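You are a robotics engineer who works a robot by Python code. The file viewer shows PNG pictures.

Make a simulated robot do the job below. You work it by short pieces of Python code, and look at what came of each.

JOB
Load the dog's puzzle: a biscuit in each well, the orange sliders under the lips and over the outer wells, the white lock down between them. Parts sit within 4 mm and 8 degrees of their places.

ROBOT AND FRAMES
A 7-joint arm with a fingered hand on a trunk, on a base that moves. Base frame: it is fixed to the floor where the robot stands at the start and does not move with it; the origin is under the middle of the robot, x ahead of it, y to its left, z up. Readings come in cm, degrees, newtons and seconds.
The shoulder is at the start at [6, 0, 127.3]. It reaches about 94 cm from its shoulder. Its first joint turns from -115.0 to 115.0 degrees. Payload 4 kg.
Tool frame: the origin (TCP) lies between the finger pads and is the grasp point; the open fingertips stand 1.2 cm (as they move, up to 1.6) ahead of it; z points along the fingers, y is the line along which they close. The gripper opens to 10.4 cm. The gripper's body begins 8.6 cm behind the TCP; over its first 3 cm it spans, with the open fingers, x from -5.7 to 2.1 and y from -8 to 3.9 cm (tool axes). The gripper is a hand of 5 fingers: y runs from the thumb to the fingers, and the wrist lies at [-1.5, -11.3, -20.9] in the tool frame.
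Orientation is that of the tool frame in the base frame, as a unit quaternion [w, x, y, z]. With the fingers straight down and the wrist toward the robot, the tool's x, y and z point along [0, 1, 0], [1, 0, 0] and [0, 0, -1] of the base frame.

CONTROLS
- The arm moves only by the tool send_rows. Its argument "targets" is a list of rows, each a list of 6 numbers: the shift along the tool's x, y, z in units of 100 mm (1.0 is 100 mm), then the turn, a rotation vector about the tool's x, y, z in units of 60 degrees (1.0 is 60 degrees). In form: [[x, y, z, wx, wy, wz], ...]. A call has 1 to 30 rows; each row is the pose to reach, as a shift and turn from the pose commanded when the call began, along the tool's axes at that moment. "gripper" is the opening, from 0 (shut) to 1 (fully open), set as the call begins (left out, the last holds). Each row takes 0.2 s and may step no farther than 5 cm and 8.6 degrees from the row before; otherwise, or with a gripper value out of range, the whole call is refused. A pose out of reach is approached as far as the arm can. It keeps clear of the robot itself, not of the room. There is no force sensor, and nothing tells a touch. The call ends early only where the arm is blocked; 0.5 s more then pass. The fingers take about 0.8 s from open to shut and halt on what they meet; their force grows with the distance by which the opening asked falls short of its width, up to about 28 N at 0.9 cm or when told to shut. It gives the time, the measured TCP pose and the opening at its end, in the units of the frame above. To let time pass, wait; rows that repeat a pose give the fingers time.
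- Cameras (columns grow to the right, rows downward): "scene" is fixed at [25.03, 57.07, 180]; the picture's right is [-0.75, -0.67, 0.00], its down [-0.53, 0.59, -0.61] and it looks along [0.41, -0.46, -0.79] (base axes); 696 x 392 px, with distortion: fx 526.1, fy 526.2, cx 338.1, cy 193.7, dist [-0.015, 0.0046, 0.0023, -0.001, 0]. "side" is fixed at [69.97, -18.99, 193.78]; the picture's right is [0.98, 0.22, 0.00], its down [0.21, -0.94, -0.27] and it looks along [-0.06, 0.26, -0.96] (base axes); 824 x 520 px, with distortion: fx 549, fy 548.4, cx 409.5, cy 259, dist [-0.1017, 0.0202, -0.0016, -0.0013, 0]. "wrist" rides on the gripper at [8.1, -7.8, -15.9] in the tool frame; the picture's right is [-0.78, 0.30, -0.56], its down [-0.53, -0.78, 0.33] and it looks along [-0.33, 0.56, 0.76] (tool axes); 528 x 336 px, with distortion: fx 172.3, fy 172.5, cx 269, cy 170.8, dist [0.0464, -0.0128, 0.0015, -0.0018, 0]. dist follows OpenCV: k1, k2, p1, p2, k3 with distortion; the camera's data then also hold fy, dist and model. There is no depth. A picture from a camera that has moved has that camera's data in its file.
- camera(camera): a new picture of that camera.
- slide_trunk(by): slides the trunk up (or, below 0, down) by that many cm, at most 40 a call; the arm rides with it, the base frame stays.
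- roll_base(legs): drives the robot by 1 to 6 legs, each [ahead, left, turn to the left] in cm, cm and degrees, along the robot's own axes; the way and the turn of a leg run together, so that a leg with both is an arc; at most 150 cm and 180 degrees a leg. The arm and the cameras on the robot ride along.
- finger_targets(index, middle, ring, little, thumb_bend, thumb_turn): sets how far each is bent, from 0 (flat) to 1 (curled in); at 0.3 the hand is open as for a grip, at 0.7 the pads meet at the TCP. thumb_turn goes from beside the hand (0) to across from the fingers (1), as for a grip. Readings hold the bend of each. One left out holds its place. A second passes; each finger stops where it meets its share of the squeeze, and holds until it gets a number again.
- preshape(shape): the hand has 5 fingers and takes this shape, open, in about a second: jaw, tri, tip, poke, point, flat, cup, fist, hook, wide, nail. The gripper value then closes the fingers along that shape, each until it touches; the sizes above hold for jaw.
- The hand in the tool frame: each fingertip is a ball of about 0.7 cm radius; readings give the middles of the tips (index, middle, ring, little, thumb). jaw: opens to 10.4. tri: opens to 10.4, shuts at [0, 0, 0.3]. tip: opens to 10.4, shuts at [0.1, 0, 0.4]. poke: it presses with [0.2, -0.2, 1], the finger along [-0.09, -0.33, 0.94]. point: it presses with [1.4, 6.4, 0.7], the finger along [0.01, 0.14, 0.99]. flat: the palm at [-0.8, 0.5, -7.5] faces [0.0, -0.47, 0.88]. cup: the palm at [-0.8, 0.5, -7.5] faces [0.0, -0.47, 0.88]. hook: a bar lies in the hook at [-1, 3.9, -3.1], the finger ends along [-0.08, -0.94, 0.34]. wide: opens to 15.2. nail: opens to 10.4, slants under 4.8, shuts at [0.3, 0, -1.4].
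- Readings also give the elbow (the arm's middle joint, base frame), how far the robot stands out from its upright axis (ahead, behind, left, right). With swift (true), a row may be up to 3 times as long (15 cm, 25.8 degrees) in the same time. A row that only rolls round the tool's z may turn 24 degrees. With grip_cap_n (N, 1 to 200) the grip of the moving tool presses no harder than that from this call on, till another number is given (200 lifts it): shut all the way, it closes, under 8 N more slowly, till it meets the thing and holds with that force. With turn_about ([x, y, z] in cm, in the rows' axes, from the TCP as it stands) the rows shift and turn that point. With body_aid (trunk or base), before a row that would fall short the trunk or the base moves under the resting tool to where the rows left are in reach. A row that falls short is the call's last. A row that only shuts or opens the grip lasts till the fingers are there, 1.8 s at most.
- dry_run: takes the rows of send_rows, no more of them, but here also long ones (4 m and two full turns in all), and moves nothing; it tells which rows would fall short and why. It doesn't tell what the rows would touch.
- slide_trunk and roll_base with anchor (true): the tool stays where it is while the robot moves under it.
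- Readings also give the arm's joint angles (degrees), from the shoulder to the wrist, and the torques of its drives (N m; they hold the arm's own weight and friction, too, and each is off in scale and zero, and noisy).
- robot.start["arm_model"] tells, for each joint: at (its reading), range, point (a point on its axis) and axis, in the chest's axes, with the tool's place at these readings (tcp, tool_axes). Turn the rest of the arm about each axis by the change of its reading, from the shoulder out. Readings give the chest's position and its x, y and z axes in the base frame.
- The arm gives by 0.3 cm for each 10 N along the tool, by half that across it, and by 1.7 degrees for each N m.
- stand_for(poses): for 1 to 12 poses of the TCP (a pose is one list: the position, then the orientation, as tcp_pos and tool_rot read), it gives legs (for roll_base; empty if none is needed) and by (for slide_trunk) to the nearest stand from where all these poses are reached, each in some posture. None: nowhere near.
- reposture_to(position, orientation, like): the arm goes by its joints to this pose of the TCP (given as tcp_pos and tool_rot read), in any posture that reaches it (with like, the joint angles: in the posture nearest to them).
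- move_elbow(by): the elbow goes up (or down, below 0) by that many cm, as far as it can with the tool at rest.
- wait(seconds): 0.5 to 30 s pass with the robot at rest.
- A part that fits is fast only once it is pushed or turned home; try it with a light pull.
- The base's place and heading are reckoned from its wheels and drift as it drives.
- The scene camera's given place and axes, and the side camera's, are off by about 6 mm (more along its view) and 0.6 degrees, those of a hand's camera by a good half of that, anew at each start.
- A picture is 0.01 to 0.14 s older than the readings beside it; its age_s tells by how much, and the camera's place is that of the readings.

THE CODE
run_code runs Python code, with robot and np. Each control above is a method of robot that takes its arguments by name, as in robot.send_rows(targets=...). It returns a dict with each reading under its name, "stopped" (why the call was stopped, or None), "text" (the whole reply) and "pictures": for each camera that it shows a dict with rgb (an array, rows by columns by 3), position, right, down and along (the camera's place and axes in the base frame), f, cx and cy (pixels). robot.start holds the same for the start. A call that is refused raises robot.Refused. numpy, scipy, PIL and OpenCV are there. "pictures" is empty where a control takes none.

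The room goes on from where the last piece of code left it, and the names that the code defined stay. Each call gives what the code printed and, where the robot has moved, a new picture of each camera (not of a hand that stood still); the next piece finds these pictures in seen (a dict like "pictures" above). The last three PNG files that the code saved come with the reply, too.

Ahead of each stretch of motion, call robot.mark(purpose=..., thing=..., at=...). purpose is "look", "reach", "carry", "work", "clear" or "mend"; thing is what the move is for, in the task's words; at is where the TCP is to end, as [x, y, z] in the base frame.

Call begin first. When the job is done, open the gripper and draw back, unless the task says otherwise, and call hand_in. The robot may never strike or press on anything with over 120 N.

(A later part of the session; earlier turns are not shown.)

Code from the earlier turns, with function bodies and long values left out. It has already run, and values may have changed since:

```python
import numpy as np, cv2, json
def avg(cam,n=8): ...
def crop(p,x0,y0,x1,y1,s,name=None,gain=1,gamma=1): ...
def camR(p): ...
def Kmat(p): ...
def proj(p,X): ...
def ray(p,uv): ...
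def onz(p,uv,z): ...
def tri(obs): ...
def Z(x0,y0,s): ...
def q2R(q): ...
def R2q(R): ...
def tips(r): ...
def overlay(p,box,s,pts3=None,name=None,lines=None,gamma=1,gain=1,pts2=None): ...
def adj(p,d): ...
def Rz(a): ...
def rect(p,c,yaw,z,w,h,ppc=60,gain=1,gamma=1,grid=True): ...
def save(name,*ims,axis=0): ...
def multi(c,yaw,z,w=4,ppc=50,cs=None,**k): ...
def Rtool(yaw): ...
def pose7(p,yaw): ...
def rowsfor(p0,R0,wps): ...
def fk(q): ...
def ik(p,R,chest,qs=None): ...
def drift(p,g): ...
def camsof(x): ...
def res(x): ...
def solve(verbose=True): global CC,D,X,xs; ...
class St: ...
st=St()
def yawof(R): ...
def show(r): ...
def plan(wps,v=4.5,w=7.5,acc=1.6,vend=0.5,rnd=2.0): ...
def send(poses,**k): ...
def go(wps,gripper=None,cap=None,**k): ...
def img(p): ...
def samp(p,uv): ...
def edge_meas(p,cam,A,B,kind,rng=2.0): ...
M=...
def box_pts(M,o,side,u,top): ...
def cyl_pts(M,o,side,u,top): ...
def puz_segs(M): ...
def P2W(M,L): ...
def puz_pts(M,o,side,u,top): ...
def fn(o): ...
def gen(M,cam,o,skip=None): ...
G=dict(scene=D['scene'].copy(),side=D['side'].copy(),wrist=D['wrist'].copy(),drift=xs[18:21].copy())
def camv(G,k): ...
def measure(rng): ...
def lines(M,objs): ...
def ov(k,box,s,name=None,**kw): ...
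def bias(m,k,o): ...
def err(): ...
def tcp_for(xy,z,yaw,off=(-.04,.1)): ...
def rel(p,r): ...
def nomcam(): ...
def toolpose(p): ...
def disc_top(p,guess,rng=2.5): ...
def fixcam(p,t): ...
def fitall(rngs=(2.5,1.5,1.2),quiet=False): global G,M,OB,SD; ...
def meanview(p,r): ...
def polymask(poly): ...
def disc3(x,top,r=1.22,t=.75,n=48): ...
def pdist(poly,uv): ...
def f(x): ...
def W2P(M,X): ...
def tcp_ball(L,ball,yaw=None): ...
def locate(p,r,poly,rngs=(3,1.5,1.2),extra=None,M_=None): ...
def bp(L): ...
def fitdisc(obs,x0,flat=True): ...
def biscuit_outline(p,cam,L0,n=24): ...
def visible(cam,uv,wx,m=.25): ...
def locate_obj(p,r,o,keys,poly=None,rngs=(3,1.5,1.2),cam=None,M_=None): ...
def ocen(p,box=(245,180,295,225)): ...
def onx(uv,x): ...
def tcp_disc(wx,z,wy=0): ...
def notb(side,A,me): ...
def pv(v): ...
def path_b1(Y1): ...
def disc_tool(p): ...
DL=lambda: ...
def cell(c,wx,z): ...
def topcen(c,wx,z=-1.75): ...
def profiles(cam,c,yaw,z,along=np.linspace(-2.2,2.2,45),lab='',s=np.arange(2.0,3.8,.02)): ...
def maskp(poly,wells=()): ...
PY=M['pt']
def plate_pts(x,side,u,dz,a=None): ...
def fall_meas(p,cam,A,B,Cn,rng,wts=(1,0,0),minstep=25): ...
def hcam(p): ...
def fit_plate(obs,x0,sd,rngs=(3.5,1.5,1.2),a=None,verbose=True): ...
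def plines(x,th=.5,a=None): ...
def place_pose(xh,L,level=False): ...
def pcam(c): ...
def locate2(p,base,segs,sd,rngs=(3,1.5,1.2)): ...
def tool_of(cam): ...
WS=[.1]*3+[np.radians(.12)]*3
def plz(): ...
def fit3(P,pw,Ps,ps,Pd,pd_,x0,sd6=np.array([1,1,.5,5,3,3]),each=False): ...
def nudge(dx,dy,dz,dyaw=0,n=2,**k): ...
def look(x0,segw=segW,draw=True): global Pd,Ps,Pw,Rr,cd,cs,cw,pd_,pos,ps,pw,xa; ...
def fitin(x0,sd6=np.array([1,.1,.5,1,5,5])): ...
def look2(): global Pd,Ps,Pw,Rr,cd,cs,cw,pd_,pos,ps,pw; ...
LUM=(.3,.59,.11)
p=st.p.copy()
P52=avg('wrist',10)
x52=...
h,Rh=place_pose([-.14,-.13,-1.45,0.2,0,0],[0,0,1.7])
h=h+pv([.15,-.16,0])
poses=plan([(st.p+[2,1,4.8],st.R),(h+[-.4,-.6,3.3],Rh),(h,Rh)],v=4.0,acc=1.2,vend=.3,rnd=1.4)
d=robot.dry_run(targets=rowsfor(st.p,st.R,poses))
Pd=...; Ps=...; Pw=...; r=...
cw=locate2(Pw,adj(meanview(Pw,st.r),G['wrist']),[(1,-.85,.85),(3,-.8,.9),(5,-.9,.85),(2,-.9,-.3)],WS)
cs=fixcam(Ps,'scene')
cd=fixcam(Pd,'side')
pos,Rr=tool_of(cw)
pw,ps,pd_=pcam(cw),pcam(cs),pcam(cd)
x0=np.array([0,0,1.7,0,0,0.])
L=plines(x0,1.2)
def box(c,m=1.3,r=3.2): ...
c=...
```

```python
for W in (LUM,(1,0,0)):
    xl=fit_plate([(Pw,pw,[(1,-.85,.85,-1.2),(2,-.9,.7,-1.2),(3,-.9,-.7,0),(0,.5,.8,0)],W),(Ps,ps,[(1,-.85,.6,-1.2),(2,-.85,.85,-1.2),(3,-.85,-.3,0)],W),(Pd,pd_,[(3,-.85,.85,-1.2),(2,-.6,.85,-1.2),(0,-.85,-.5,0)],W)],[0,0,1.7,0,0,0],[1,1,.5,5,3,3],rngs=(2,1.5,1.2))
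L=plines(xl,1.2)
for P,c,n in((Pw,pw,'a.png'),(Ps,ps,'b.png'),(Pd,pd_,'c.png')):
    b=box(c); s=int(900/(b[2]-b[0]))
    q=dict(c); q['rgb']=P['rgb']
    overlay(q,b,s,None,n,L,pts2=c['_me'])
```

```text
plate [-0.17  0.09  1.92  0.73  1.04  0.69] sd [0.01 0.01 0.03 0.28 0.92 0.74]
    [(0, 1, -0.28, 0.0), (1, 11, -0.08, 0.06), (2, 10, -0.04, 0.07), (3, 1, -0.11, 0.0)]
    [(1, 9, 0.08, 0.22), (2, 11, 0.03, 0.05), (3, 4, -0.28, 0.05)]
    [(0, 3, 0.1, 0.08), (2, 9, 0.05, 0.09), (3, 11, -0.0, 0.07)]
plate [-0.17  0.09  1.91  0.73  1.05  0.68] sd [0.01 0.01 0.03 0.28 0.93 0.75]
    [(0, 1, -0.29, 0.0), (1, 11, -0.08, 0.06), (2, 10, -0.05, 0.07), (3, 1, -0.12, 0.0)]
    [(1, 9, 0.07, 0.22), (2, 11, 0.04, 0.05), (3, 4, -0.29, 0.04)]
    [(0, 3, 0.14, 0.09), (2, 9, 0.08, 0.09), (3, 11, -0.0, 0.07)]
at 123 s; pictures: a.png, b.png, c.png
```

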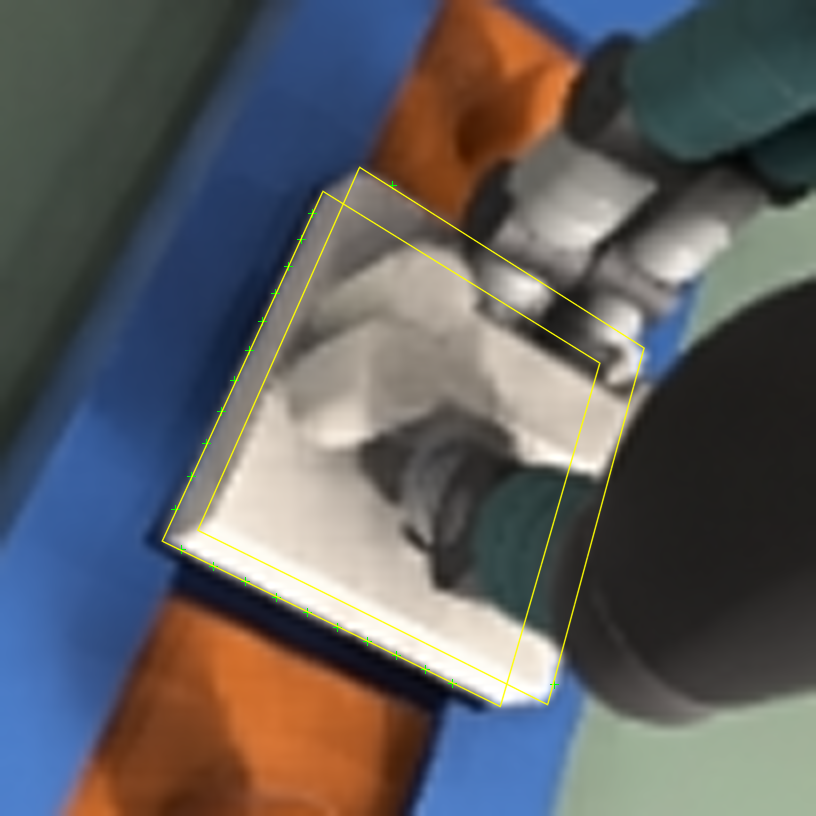

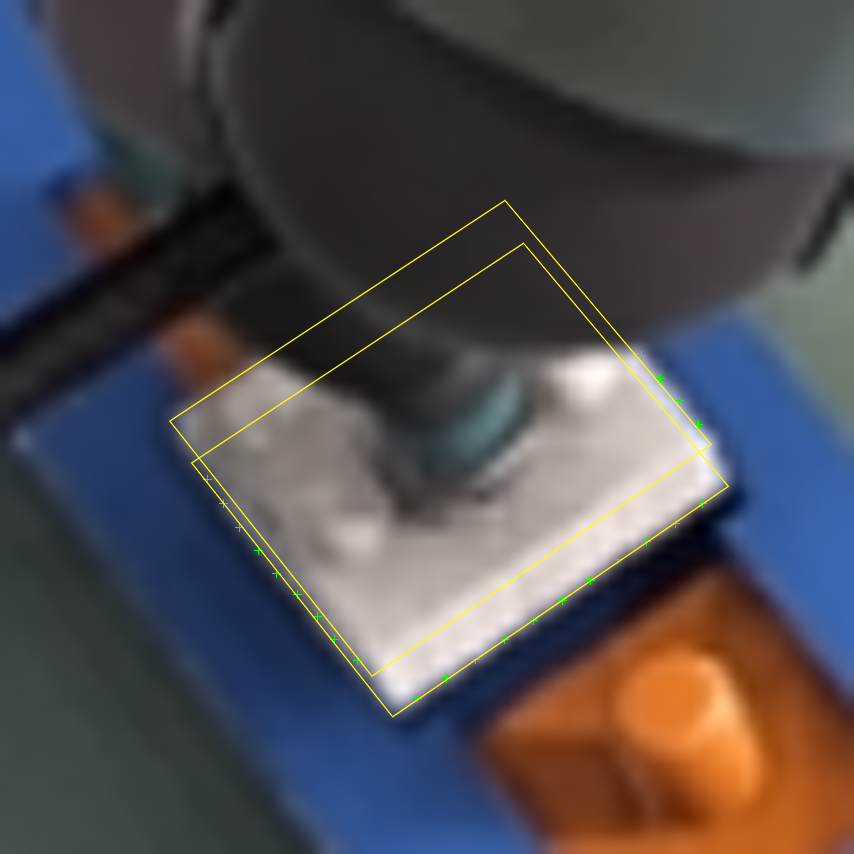

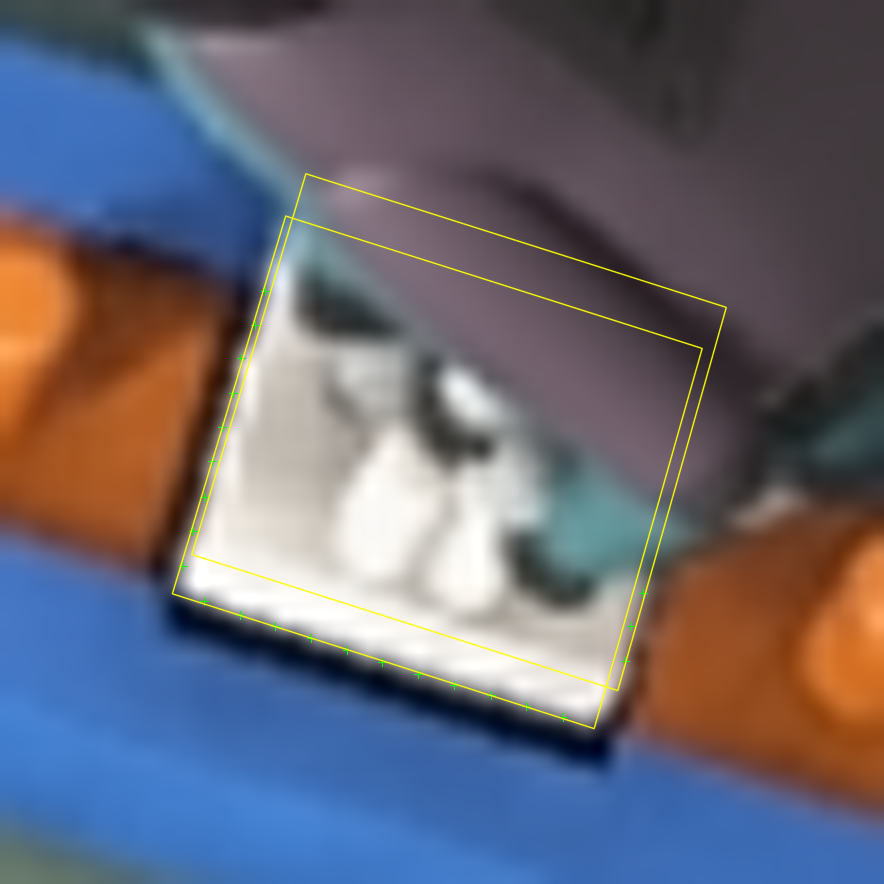

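```python
print(M)
for a in (2.83,2.87,2.9):
    print(a)
    xl2=fit_plate([(Pw,pw,[(1,-.85,.85,-1.2),(2,-.9,.7,-1.2),(3,-.92,-.75,0),(0,.5,.85,0)],LUM),(Ps,ps,[(1,-.85,.4,-1.2),(2,-.85,.85,-1.2),(3,-.85,-.3,0)],LUM),(Pd,pd_,[(3,-.85,.85,-1.2),(2,-.6,.85,-1.2),(0,-.85,-.5,0)],LUM)],[0,0,1.7,0,0,0],[1,1,.5,5,3,3],rngs=(2,1.5,1.2),a=a)
save('a.png',*[rect(c,P2W(M,[0,0,0]),PY,M['zt']+M['hp'],5,4,70,gamma=.7) for c in(cw,cs,cd)])
```

```text
{'zt': np.float64(80.2949934976546), 'ts': np.float64(0.25674857530519907), 'tb': np.float64(0.6671803794743548), 'rb': np.float64(1.2200497746115588), 'tl': np.float64(1.1397582613827313), 'hp': np.float64(3.3679117726174423), 'hk': 2.85, 'rk': 0.85, 's1x': np.float64(77.8316224600304), 's1y': np.float64(13.083147800927113), 's1t': np.float64(24.376232167640488), 's1a': np.float64(2.9467906008468225), 's1b': np.float64(2.867161190069948), 's2x': np.float64(56.604317117265985), 's2y': np.float64(-3.7055193185778927), 's2t': np.float64(-26.169022018007354), 's2a': np.float64(2.8921351842422847), 's2b': np.float64(2.8515954226252536), 'lkx': np.float64(60.63257045217111), 'lky': np.float64(26.191129088464596), 'lkt': np.float64(-20.289470090617588), 'lka': np.float64(2.8578671102044337), 'lkb': np.float64(2.843513109433982), 'b1x': np.float64(50.16151972428983), 'b1y': np.float64(11.689385784157798), 'b2x': np.float64(67.38247644051017), 'b2y': np.float64(2.521392488874786), 'b3x': np.float64(65.84478265130281), 'b3y': np.float64(-25.246225122589088), 'px': np.float64(86.37455179821514), 'py': np.float64(40.62643906371341), 'pt': np.float64(-6.674898593258308), 'cl': np.float64(8.907498698191713), 'cw': np.float64(2.328055920253845), 'gl': np.float64(3.044546104050283), 'gw': np.float64(2.94211469390785), 'cd': np.float64(1.0351995611311509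), 'ww': np.float64(1.731247295594556), 'wp': np.float64(5.99191336185195), 'bw': np.float64(0.3086971473538793), 'bf': np.float64(0.192383914950019)}
2.83
plate [-0.17  0.09  1.9   0.81  1.45  0.79] sd [0.01 0.01 0.03 0.29 0.91 0.73]
    [(0, 2, -0.34, 0.01), (1, 11, -0.11, 0.08), (2, 10, -0.07, 0.07), (3, 2, -0.2, 0.14)]
    [(1, 8, 0.01, 0.16), (2, 11, 0.04, 0.05), (3, 4, -0.4, 0.05)]
    [(0, 3, -0.01, 0.08), (2, 9, 0.03, 0.09), (3, 11, -0.04, 0.07)]
2.87
plate [-0.15  0.09  1.94  0.56  0.55  0.45] sd [0.01 0.01 0.03 0.28 0.89 0.74]
    [(0, 2, 0.25, 0.0), (1, 11, 0.02, 0.06), (2, 10, 0.01, 0.07), (3, 2, 0.37, 0.09)]
    [(1, 8, 0.07, 0.17), (2, 11, 0.04, 0.06), (3, 4, -0.13, 0.04)]
    [(0, 3, 0.28, 0.08), (2, 9, 0.08, 0.09), (3, 11, 0.07, 0.07)]
2.9
plate [-0.14  0.08  1.98  0.35 -0.33 -0.  ] sd [0.02 0.01 0.03 0.3  1.02 0.87]
    [(0, 2, 0.76, 0.0), (1, 11, 0.09, 0.12), (2, 10, 0.03, 0.06), (3, 2, 0.87, 0.06)]
    [(1, 8, 0.09, 0.19), (2, 11, 0.02, 0.08), (3, 4, 0.07, 0.04)]
    [(0, 3, 0.5, 0.09), (2, 9, 0.12, 0.1), (3, 11, 0.1, 0.07)]
at 123 s; pictures: a.png
```

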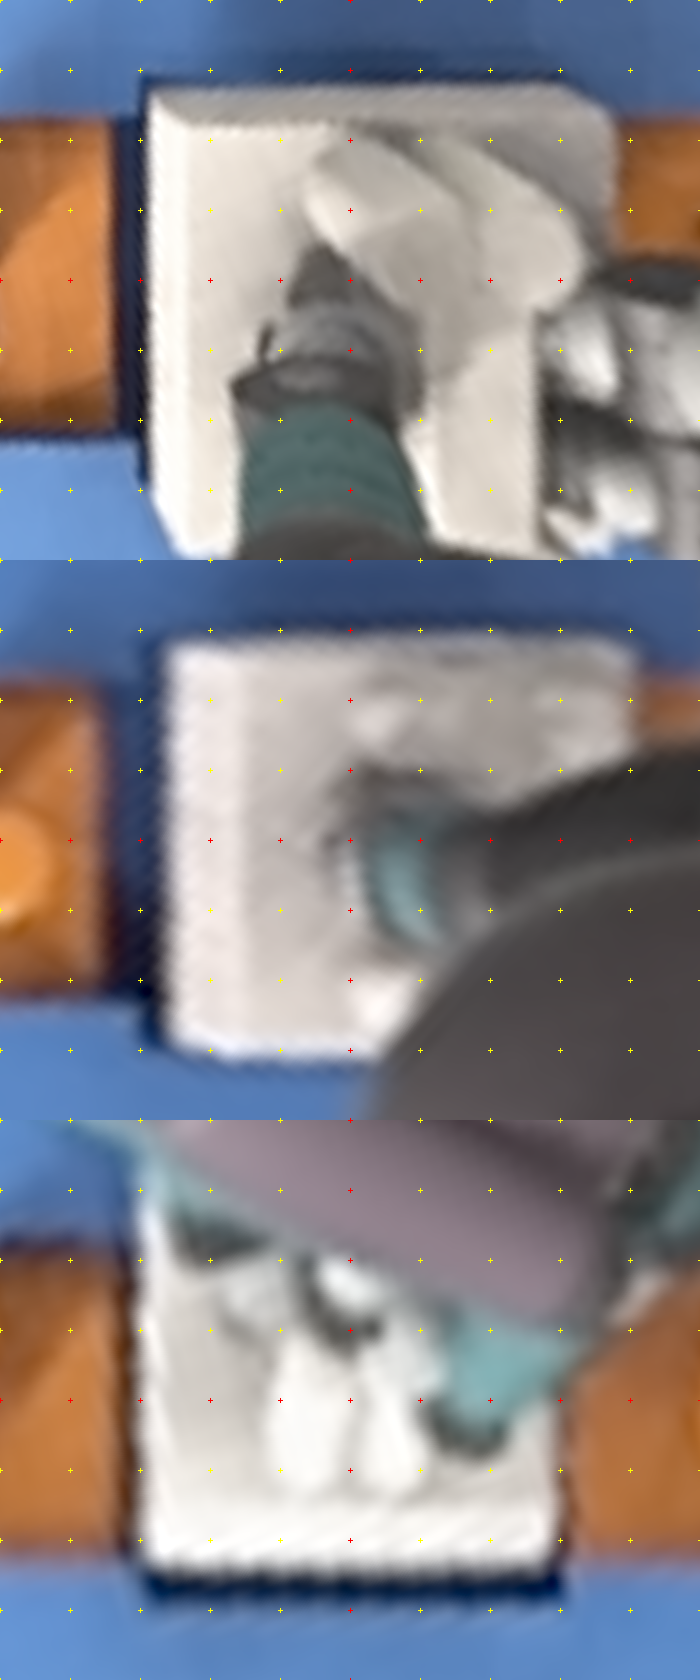

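```python
p0=st.p.copy(); R0=st.R.copy()
R1=Rz(-0.5)@R0
robot.mark(purpose='carry',thing='white lock down between the sliders',at=[float(v) for v in p0+pv([.13,-.03,-1.7])])
r=send([(p0+pv([.13,-.03,-.2]),R1),(p0+pv([.13,-.03,-.45]),R1),(p0+pv([.13,-.03,-.75]),R1),(p0+pv([.13,-.03,-1.05]),R1)])
print(st.r['text'])
Pw=avg('wrist',10); Ps=avg('scene',4); Pd=avg('side',4)
cw=locate2(Pw,adj(meanview(Pw,st.r),G['wrist']),[(1,-.85,.85),(3,-.8,.9),(5,-.9,.85),(2,-.9,-.3)],WS)
cs=fixcam(Ps,'scene'); cd=fixcam(Pd,'side')
pos,Rr=tool_of(cw); print('tcp in puzzle',W2P(M,pos),'cmd',W2P(M,st.p),'yaw %.2f'%(yawof(Rr)-M['pt']))
pw,ps,pd_=pcam(cw),pcam(cs),pcam(cd)
L=plines(np.array([0,0,.87,0,0,0]),.87)
for P,c,n in((Pw,pw,'a.png'),(Ps,ps,'b.png'),(Pd,pd_,'c.png')):
    b=box(c); s=int(900/(b[2]-b[0]))
    q=dict(c); q['rgb']=P['rgb']
    overlay(q,b,s,None,n,L)
```

```text
t 124.6 stopped None tcp [86.58, 40.66, 85.96] yaw -7.54 tilt [-0.17 -0.15] err [-0.21  0.14  0.2 ] gap 0.86 bend [0.67, 0.67, 1.0, 1.0, 0.66, 1.0]
 tips [[0.91, 1.11, 0.43], [-0.89, 1.07, 0.35], [-2.56, -0.46, -6.47], [-3.62, -0.63, -7.11], [-0.01, -1.4, 0.25]] 
 q [-20.4, 73.5, 4.8, 76.9, 78.7, -21.3, -56.4] tau [0.29, -20.34, -0.09, -3.29, -0.44, -0.32, -0.16] chest [22.67, 20.33, 127.24] elbow [59.88, 31.69, 137.47]
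clock: 124.6
tcp_pos: [86.58, 40.66, 85.96]
tool_rot: [0.0, 0.752, 0.659, -0.002]
finger_gap: 0.86
shape: tri
bend: [0.67, 0.67, 1.0, 1.0, 0.66, 1.0]
fingertips: [[0.91, 1.11, 0.43], [-0.89, 1.07, 0.35], [-2.56, -0.46, -6.47], [-3.62, -0.63, -7.11], [-0.01, -1.4, 0.25]]
joint angles: [-20.4, 73.5, 4.8, 76.9, 78.7, -21.3, -56.4]
joint torques: [0.29, -20.34, -0.09, -3.29, -0.44, -0.32, -0.16]
elbow: [59.88, 31.69, 137.47]
joints allow a turn about the tool's z of: [90.0, -130.0]
trunk travel left (down, up): [-85.3, 13.7]
robot x, y, heading: [22.61, 20.37, -0.1]
stands out: [69.3, 27.6, 27.6, 27.6]
chest position: [22.67, 20.33, 127.24]
chest axes: [[1.0, 0.0014, -0.0021], [-0.0014, 1.0, -0.0015], [0.0021, 0.0015, 1.0]]
loc d [0.03 0.04 0.14] [ 0.01 -0.01 -0.03] [(1, 8, 0.0), (2, 3, -0.01), (3, 10, 0.03), (5, 11, 0.03)]
tcp in puzzle [0.25 0.05 2.14] cmd [ 0.42 -0.06  2.1 ] yaw -0.77
at 125 s; pictures: scene, wrist, side, a.png, b.png, c.png
```

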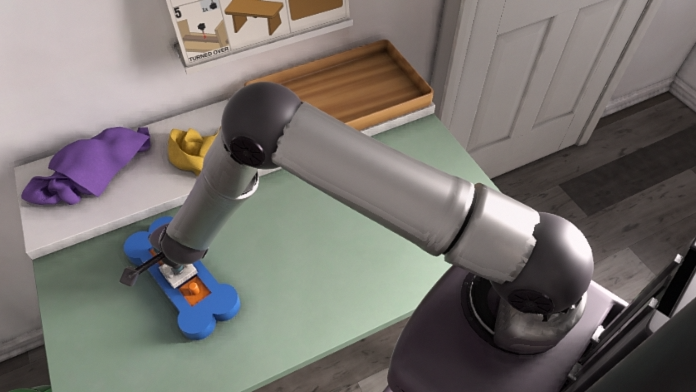

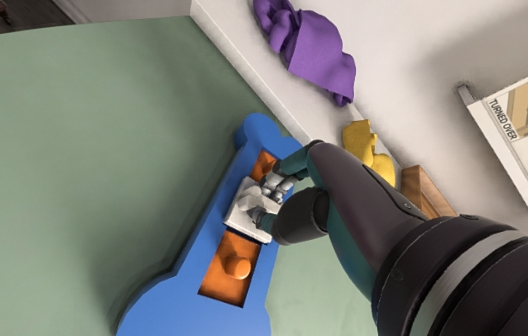

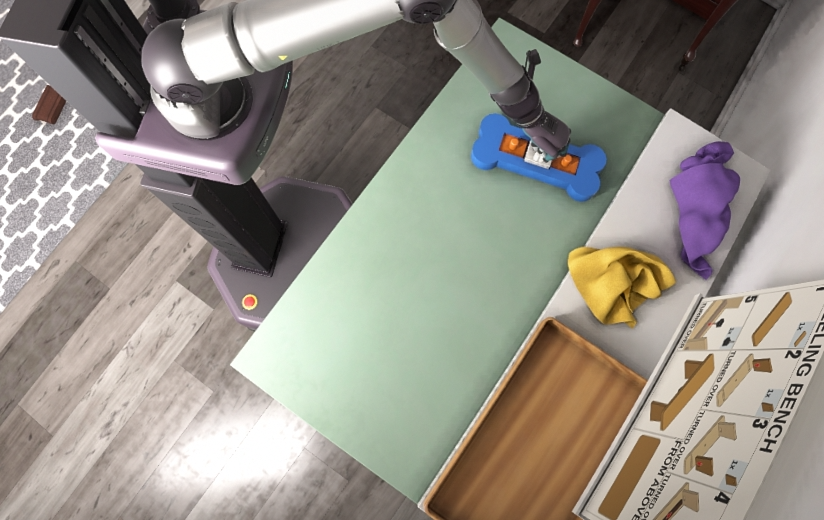

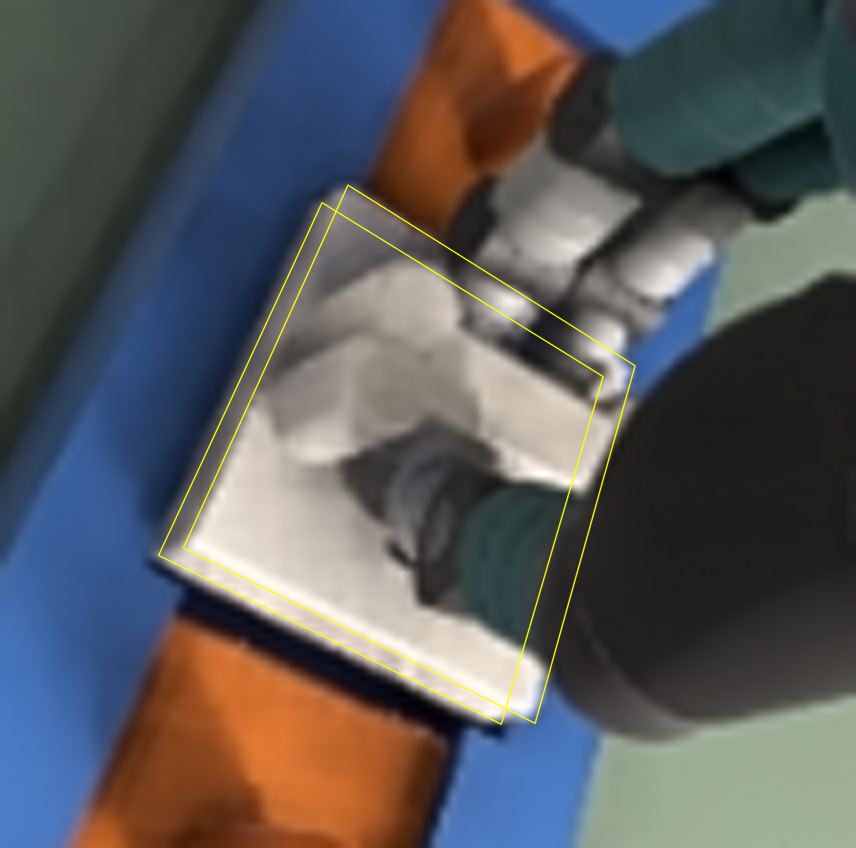

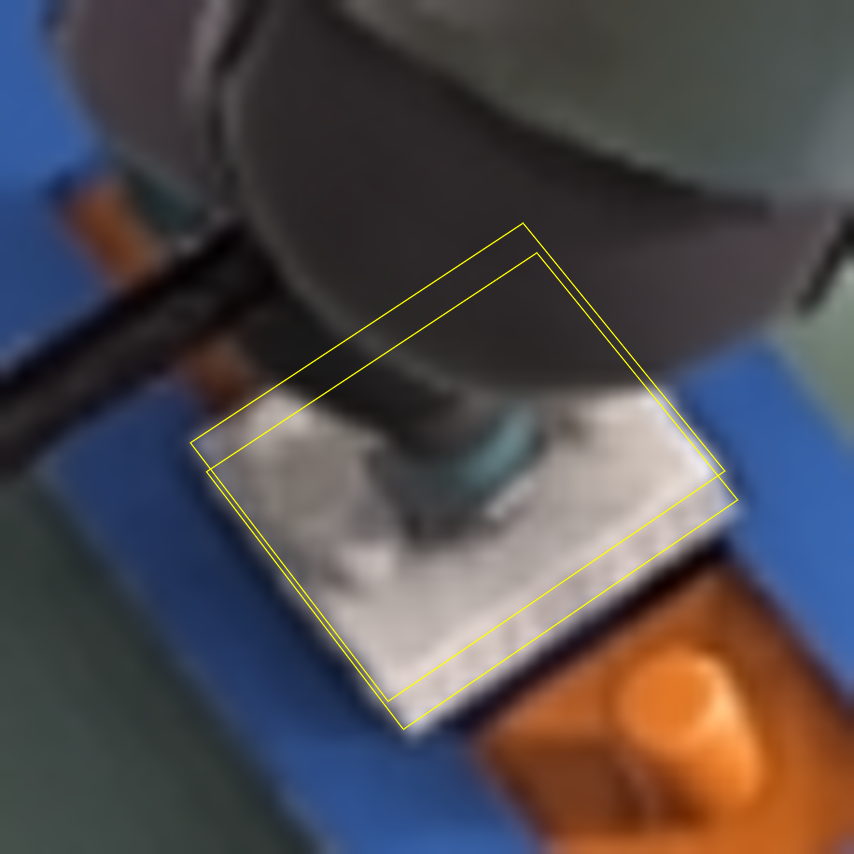

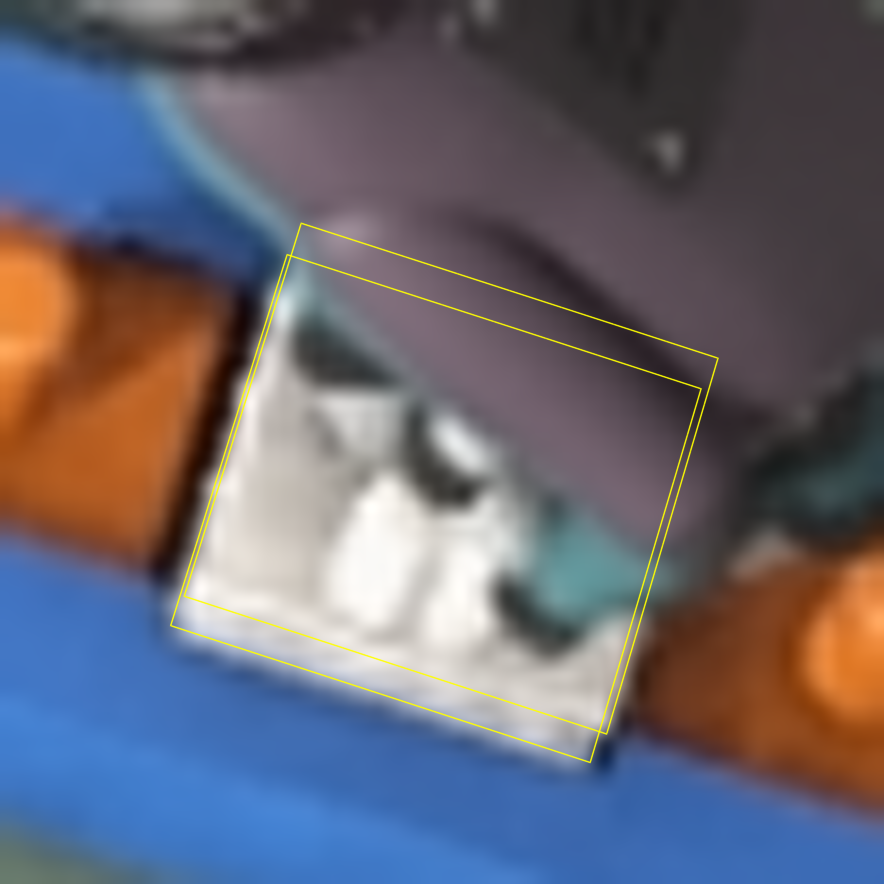

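```python
Pw0=Pw
r=nudge(0,0,-.78,0,3)
Pw=avg('wrist',10); Ps=avg('scene',4); Pd=avg('side',4)
cw=locate2(Pw,adj(meanview(Pw,st.r),G['wrist']),[(1,-.85,.85),(3,-.8,.9),(5,-.9,.85),(2,-.9,-.3)],WS)
cs=fixcam(Ps,'scene'); cd=fixcam(Pd,'side')
pos,Rr=tool_of(cw); print('tcp in puzzle',W2P(M,pos),'cmd',W2P(M,st.p),'yaw %.2f'%(yawof(Rr)-M['pt']))
pw,ps,pd_=pcam(cw),pcam(cs),pcam(cd)
L=plines(np.array([0,0,.13,0,0,0]),.13)
for P,c,n in((Pw,pw,'a.png'),(Ps,ps,'b.png'),(Pd,pd_,'c.png')):
    b=box(c); s=int(900/(b[2]-b[0]))
    q=dict(c); q['rgb']=P['rgb']
    overlay(q,b,s,None,n,L)
```

```text
t 125.6 stopped None tcp [86.66, 40.56, 85.16] yaw -7.54 tilt [-0.09 -0.08] err [-0.13  0.04  0.18] gap 0.76 bend [0.66, 0.67, 1.0, 1.0, 0.66, 1.0]
 tips [[0.85, 0.98, 0.41], [-0.89, 1.07, 0.35], [-2.56, -0.46, -6.47], [-3.62, -0.63, -7.11], [-0.01, -1.4, 0.25]] 
 q [-20.4, 74.5, 4.6, 76.2, 77.3, -21.3, -55.0] tau [0.77, -18.63, 0.2, -2.29, -0.11, 0.0, -0.34] chest [22.63, 20.31, 127.25] elbow [59.99, 32.04, 136.73]
loc d [0.01 0.02 0.07] [ 0.03 -0.02 -0.03] [(1, 8, 0.0), (2, 3, -0.04), (3, 10, 0.03), (5, 11, 0.02)]
tcp in puzzle [ 0.31 -0.01  1.47] cmd [ 0.42 -0.06  1.32] yaw -0.77
at 126 s; pictures: scene, wrist, side, a.png, b.png, c.png
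```

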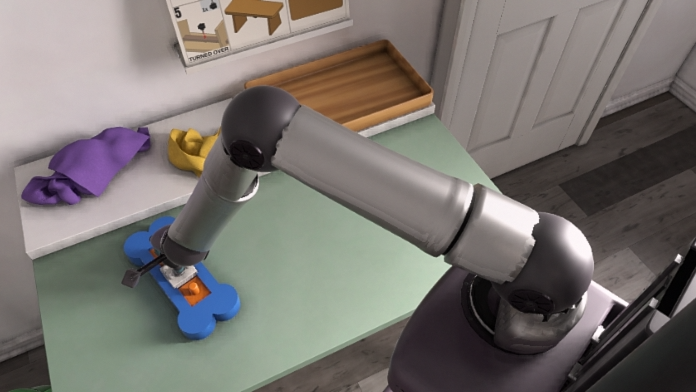

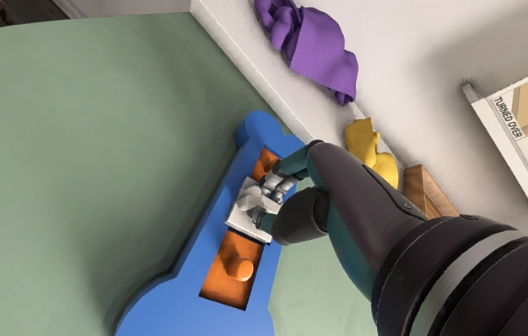

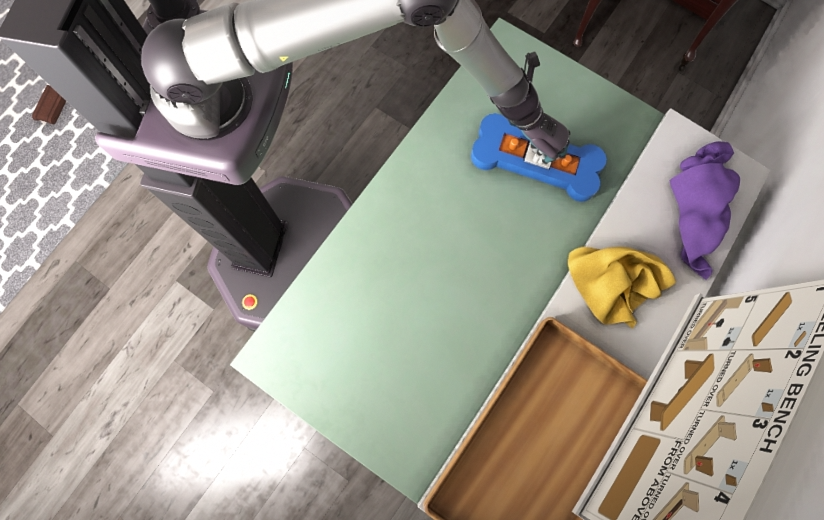

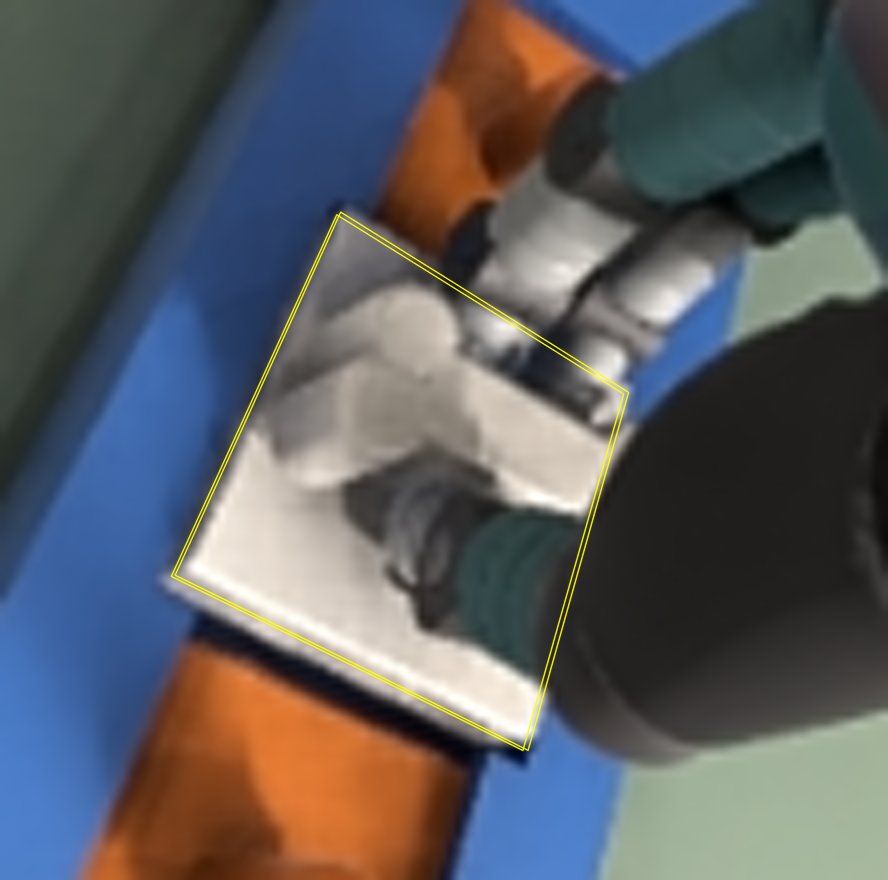

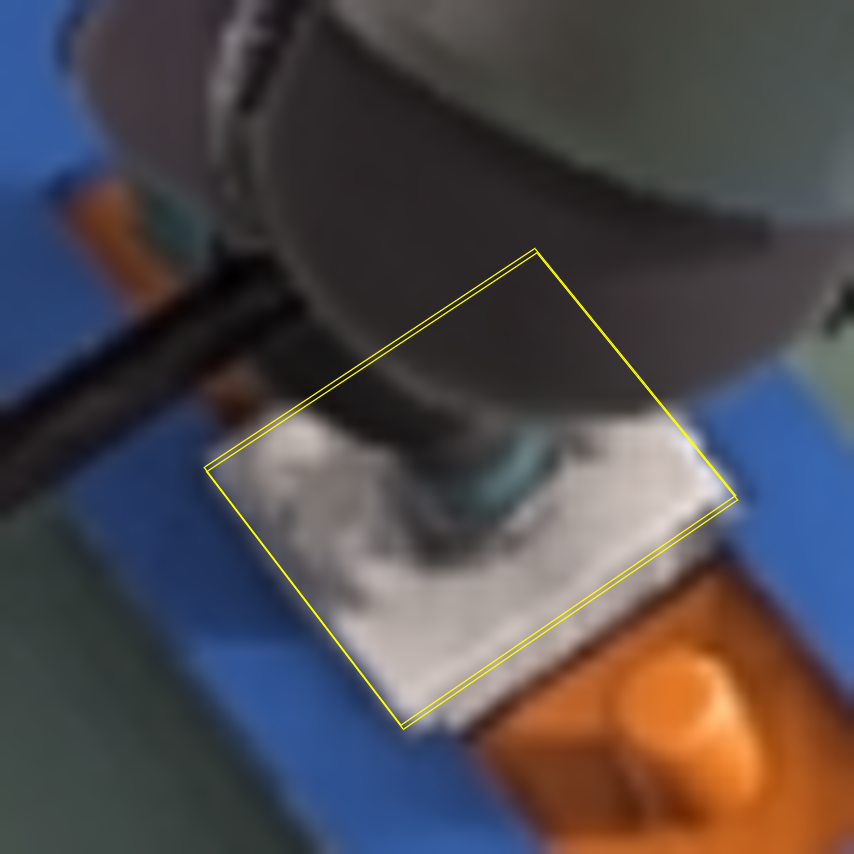

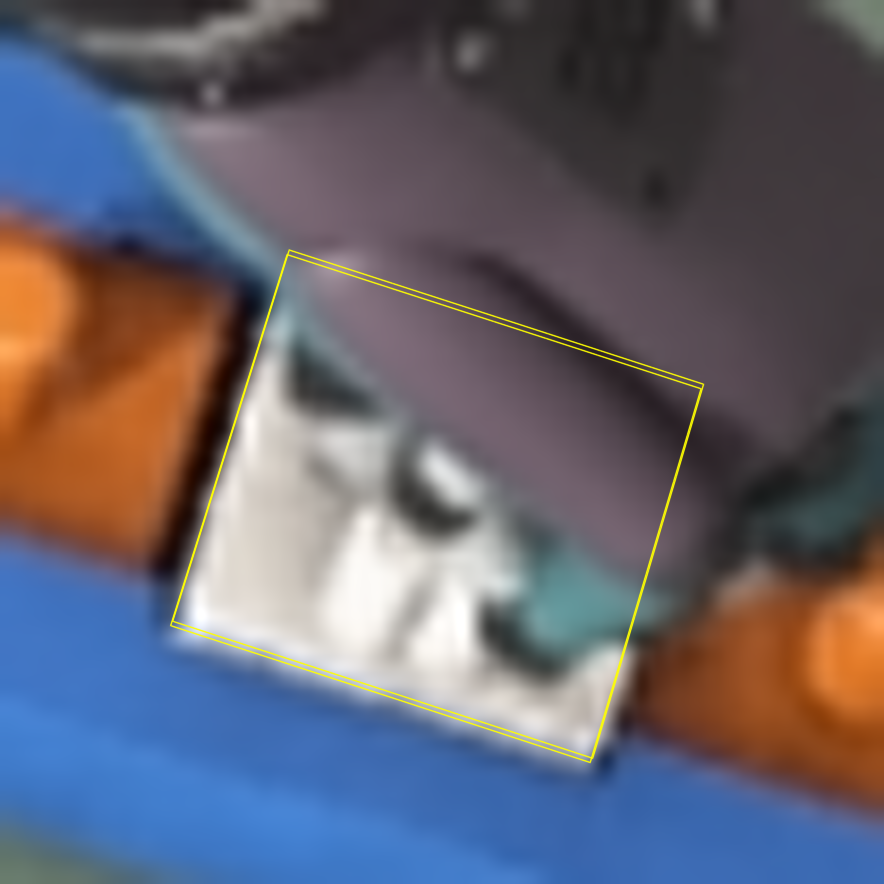

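```python
p0=st.p.copy(); R0=st.R.copy()
robot.mark(purpose='clear',thing='white lock',at=[float(v) for v in p0+np.array([0,0,7.])])
r=send([(p0+np.array([0,0,z]),R0) for z in(.08,.14,.25,.9,2.6,5.0,7.0)],gripper=.28)
Pw=avg('wrist',10); Ps=avg('scene',4); Pd=avg('side',4)
cw=locate2(Pw,adj(meanview(Pw,st.r),G['wrist']),[(1,-.85,.85),(3,-.8,.9),(5,-.9,.85),(2,-.9,.3)],WS)
cs=fixcam(Ps,'scene'); cd=fixcam(Pd,'side')
pos,Rr=tool_of(cw); print('tcp in puzzle',W2P(M,pos),'cmd',W2P(M,st.p),'yaw %.2f'%(yawof(Rr)-M['pt']))
pw,ps,pd_=pcam(cw),pcam(cs),pcam(cd)
L=plines(np.array([0,0,.13,0,0,0]),.13)
for P,c,n in((Pw,pw,'a.png'),(Ps,ps,'b.png'),(Pd,pd_,'c.png')):
    b=box(c,1.8); s=int(900/(b[2]-b[0]))
    q=dict(c); q['rgb']=P['rgb']
    overlay(q,b,s,None,n,L)
```

```text
t 128.3 stopped None tcp [86.53, 40.64, 92.08] yaw -7.54 tilt [-0.17 -0.15] err [-0.26  0.12  0.1 ] gap 3.25 bend [0.59, 0.59, 0.95, 0.96, 0.57, 1.0]
 tips [[0.8, 2.19, 0.28], [-0.87, 2.27, 0.48], [-2.51, -0.82, -5.68], [-3.63, -0.81, -6.19], [0.0, -2.29, 0.22]] 
 q [-19.0, 64.8, 6.6, 82.2, 87.0, -22.1, -66.0] tau [1.15, -20.43, 0.29, -2.94, -0.34, -0.19, -0.2] chest [22.66, 20.32, 127.24] elbow [58.25, 30.78, 142.21]
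loc d [-0.01  0.05  0.06] [ 0.02 -0.03 -0.04] [(1, 8, -0.01), (2, 7, -0.02), (3, 10, 0.06), (5, 11, 0.04)]
tcp in puzzle [0.16 0.   8.26] cmd [ 0.42 -0.06  8.32] yaw -0.78
at 128 s; pictures: scene, wrist, side, a.png, b.png, c.png
```

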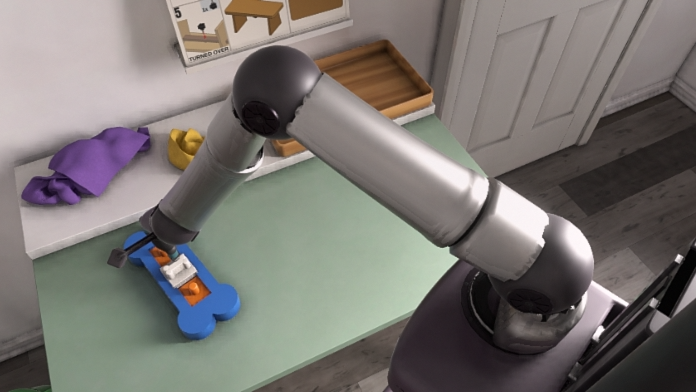

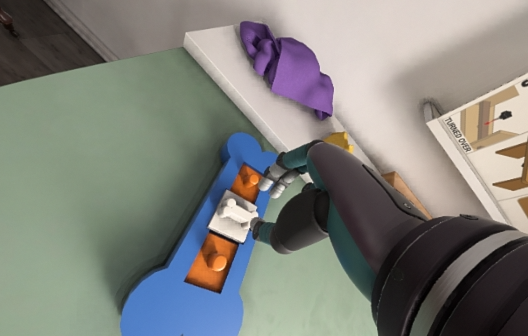

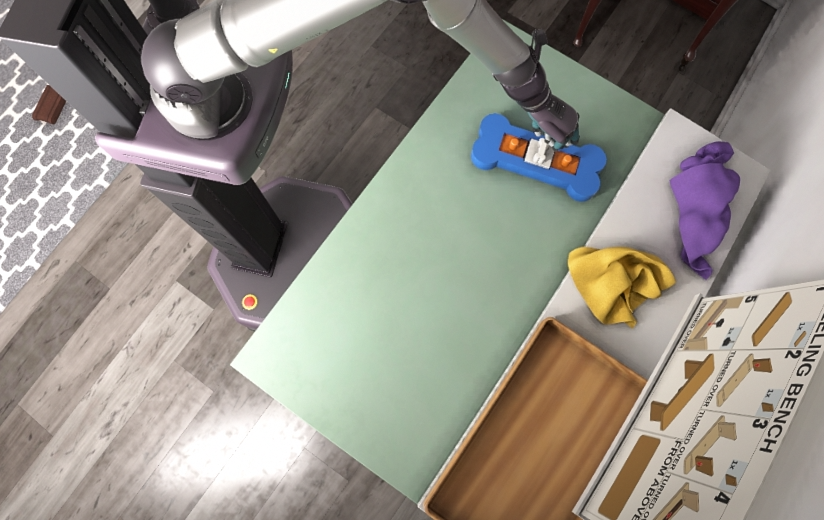

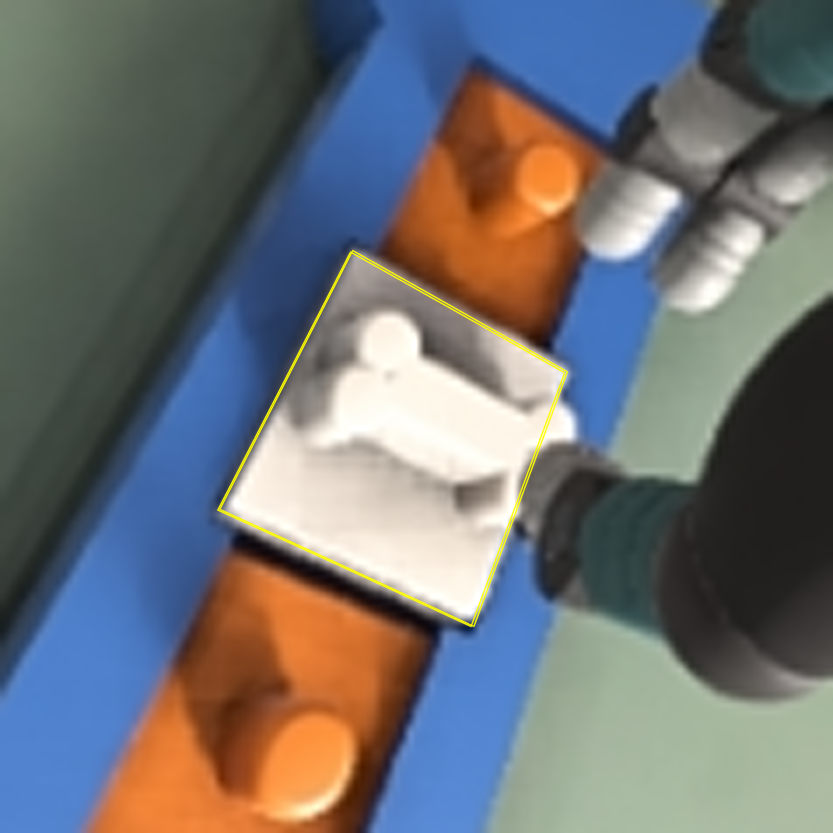

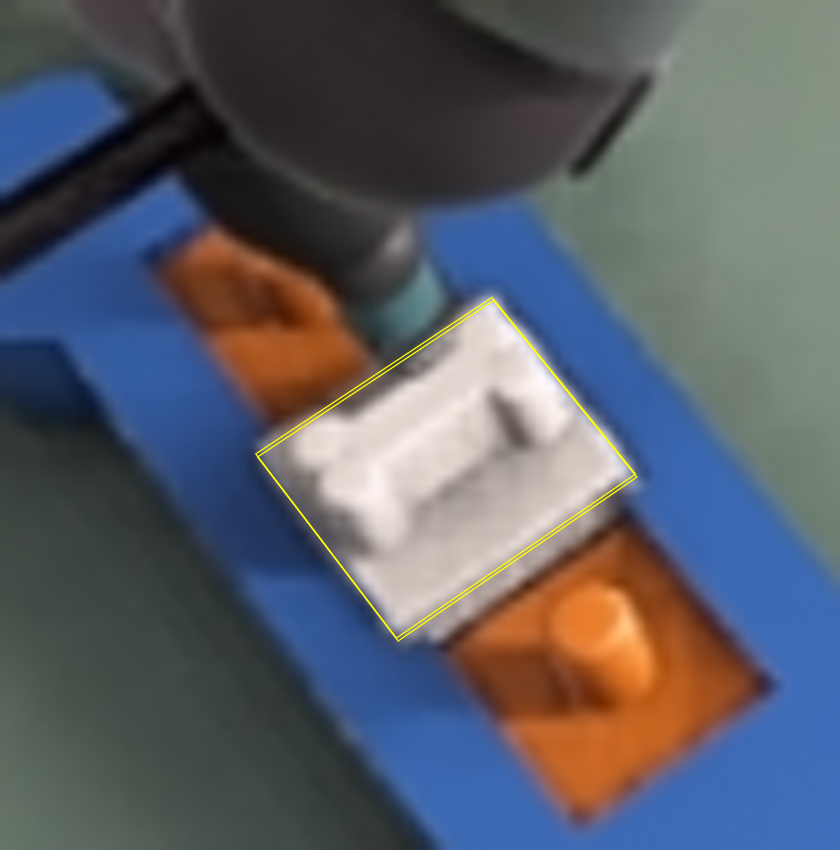

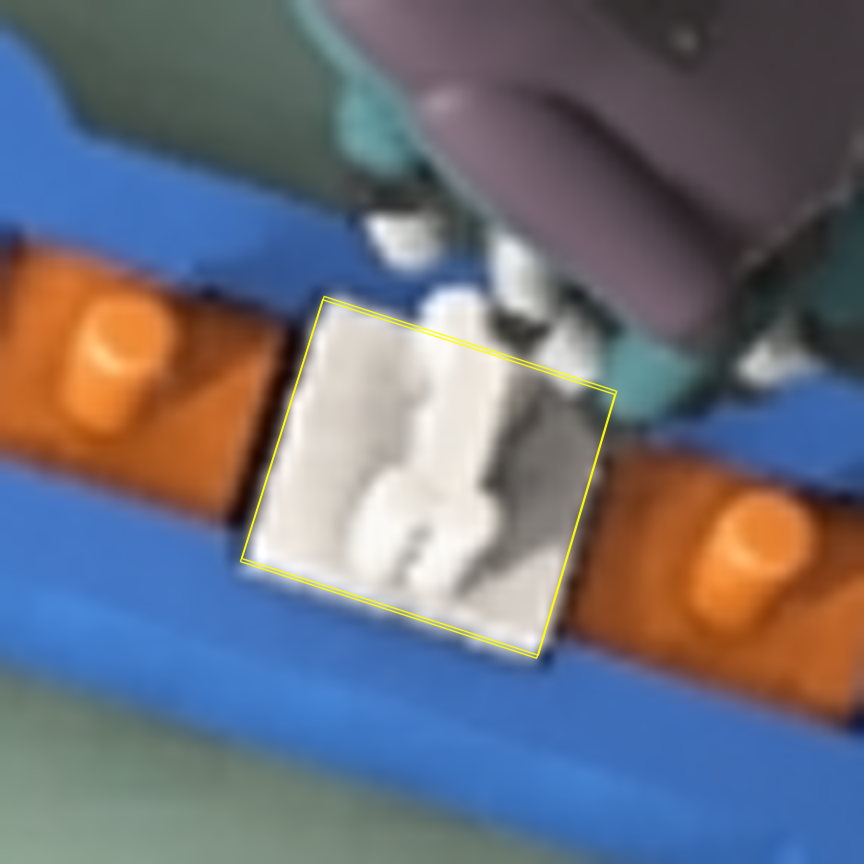

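```python
xf=fit_plate([(Pw,pw,[(0,-.85,.85,0),(3,-.85,-.3,0),(1,-.85,.85,0)],LUM),(Ps,ps,[(3,-.85,.85,0),(0,.5,.85,0)],LUM),(Pd,pd_,[(1,.3,.85,0),(0,-.85,.6,0)],LUM)],[0,0,.13,0,0,0],[1,1,.5,5,3,3],rngs=(2,1.5,1.2),a=2.86)
tgt=np.array([70,27,104.])
wps=[(st.p+np.array([-1.5,-1,5]),st.R),(tgt,st.R)]
ps_=plan(wps)
print(len(ps_)); print(np.round([p for p,_ in ps_],1))
print(robot.dry_run(targets=rowsfor(st.p,st.R,ps_))['text'])
```

```text
plate [ 0.05 -0.02  0.17  0.61  1.89 -0.25] sd [0.03 0.01 0.04 0.4  0.69 1.13]
    [(0, 11, -0.05, 0.08), (1, 11, -0.04, 0.21), (3, 4, 0.07, 0.06)]
    [(0, 3, 0.29, 0.4), (3, 11, -0.05, 0.12)]
    [(0, 9, 0.07, 0.14), (1, 4, -0.02, 0.06)]
9
[[ 86.4  40.3  93.2]
 [ 85.6  39.7  95.8]
 [ 83.2  37.8  97.9]
 [ 80.   35.2  99.4]
 [ 76.8  32.6 100.9]
 [ 74.1  30.3 102.1]
 [ 72.1  28.7 103.1]
 [ 70.7  27.6 103.7]
 [ 70.   27.  104. ]]
every row is in reach
fingertips at the last pose, as now bent (base frame): [[72.2, 27.7, 103.8], [71.9, 26.0, 103.7], [68.9, 24.7, 109.7], [68.6, 23.7, 110.3], [67.6, 27.4, 103.9]]
at 128 s; pictures: scene, wrist, side
```

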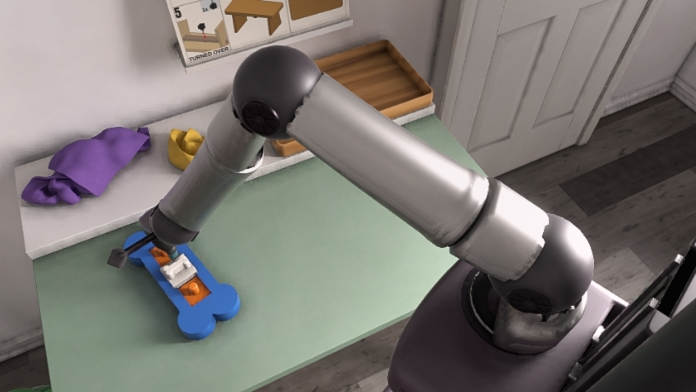

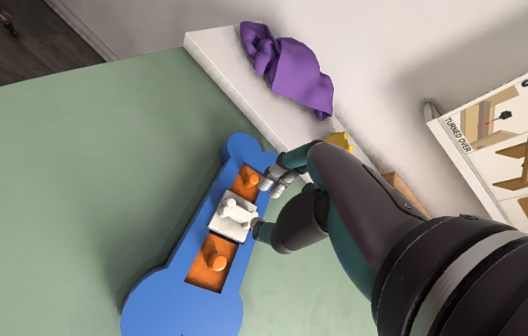

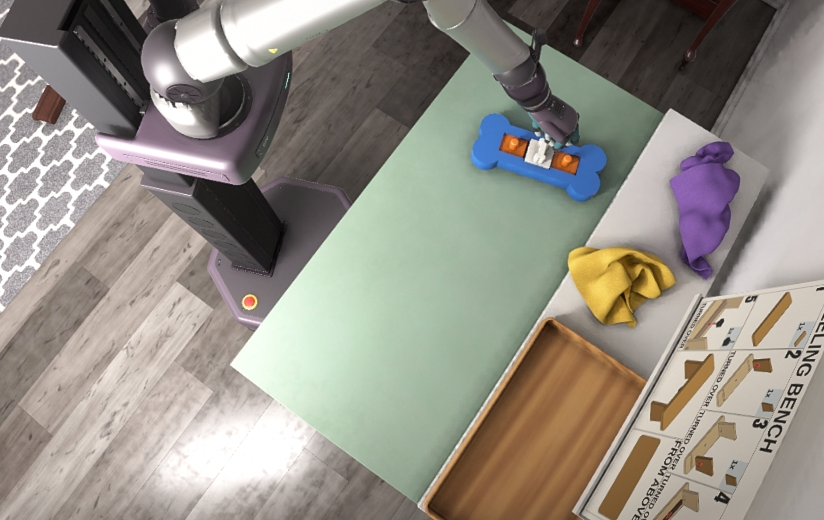

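```python
robot.mark(purpose='clear',thing="the dog's puzzle",at=[float(v) for v in tgt])
r=send(ps_,gripper=1.0)
Pw=avg('wrist',8); Ps=avg('scene',6); Pd=avg('side',6)
cs=fixcam(Ps,'scene'); cd=fixcam(Pd,'side'); cw=adj(meanview(Pw,st.r),G['wrist'])
save('a.png',*[rect(c,P2W(M,[0,0,0]),PY,M['zt']+M['hp']-.48,11,4.5,48,gamma=.9) for c in(cw,cs,cd)])
```

```text
t 130.6 stopped None tcp [69.67, 27.08, 104.14] yaw -7.54 tilt [-0.17 -0.15] err [-0.33  0.08  0.14] gap 9.7 bend [0.31, 0.3, 0.95, 0.96, 0.33, 0.97]
 tips [[0.87, 5.79, 0.34], [-0.91, 5.94, 0.37], [-2.51, -0.82, -5.68], [-3.63, -0.81, -6.19], [-0.05, -5.97, 0.2]] 
 q [-2.7, 30.3, 11.2, 128.0, 50.6, -21.3, -35.8] tau [0.2, -12.22, -0.35, -2.26, -0.22, -0.43, -0.16] chest [22.65, 20.18, 127.26] elbow [46.05, 21.04, 157.61]
at 143 s; pictures: scene, wrist, side, a.png
```

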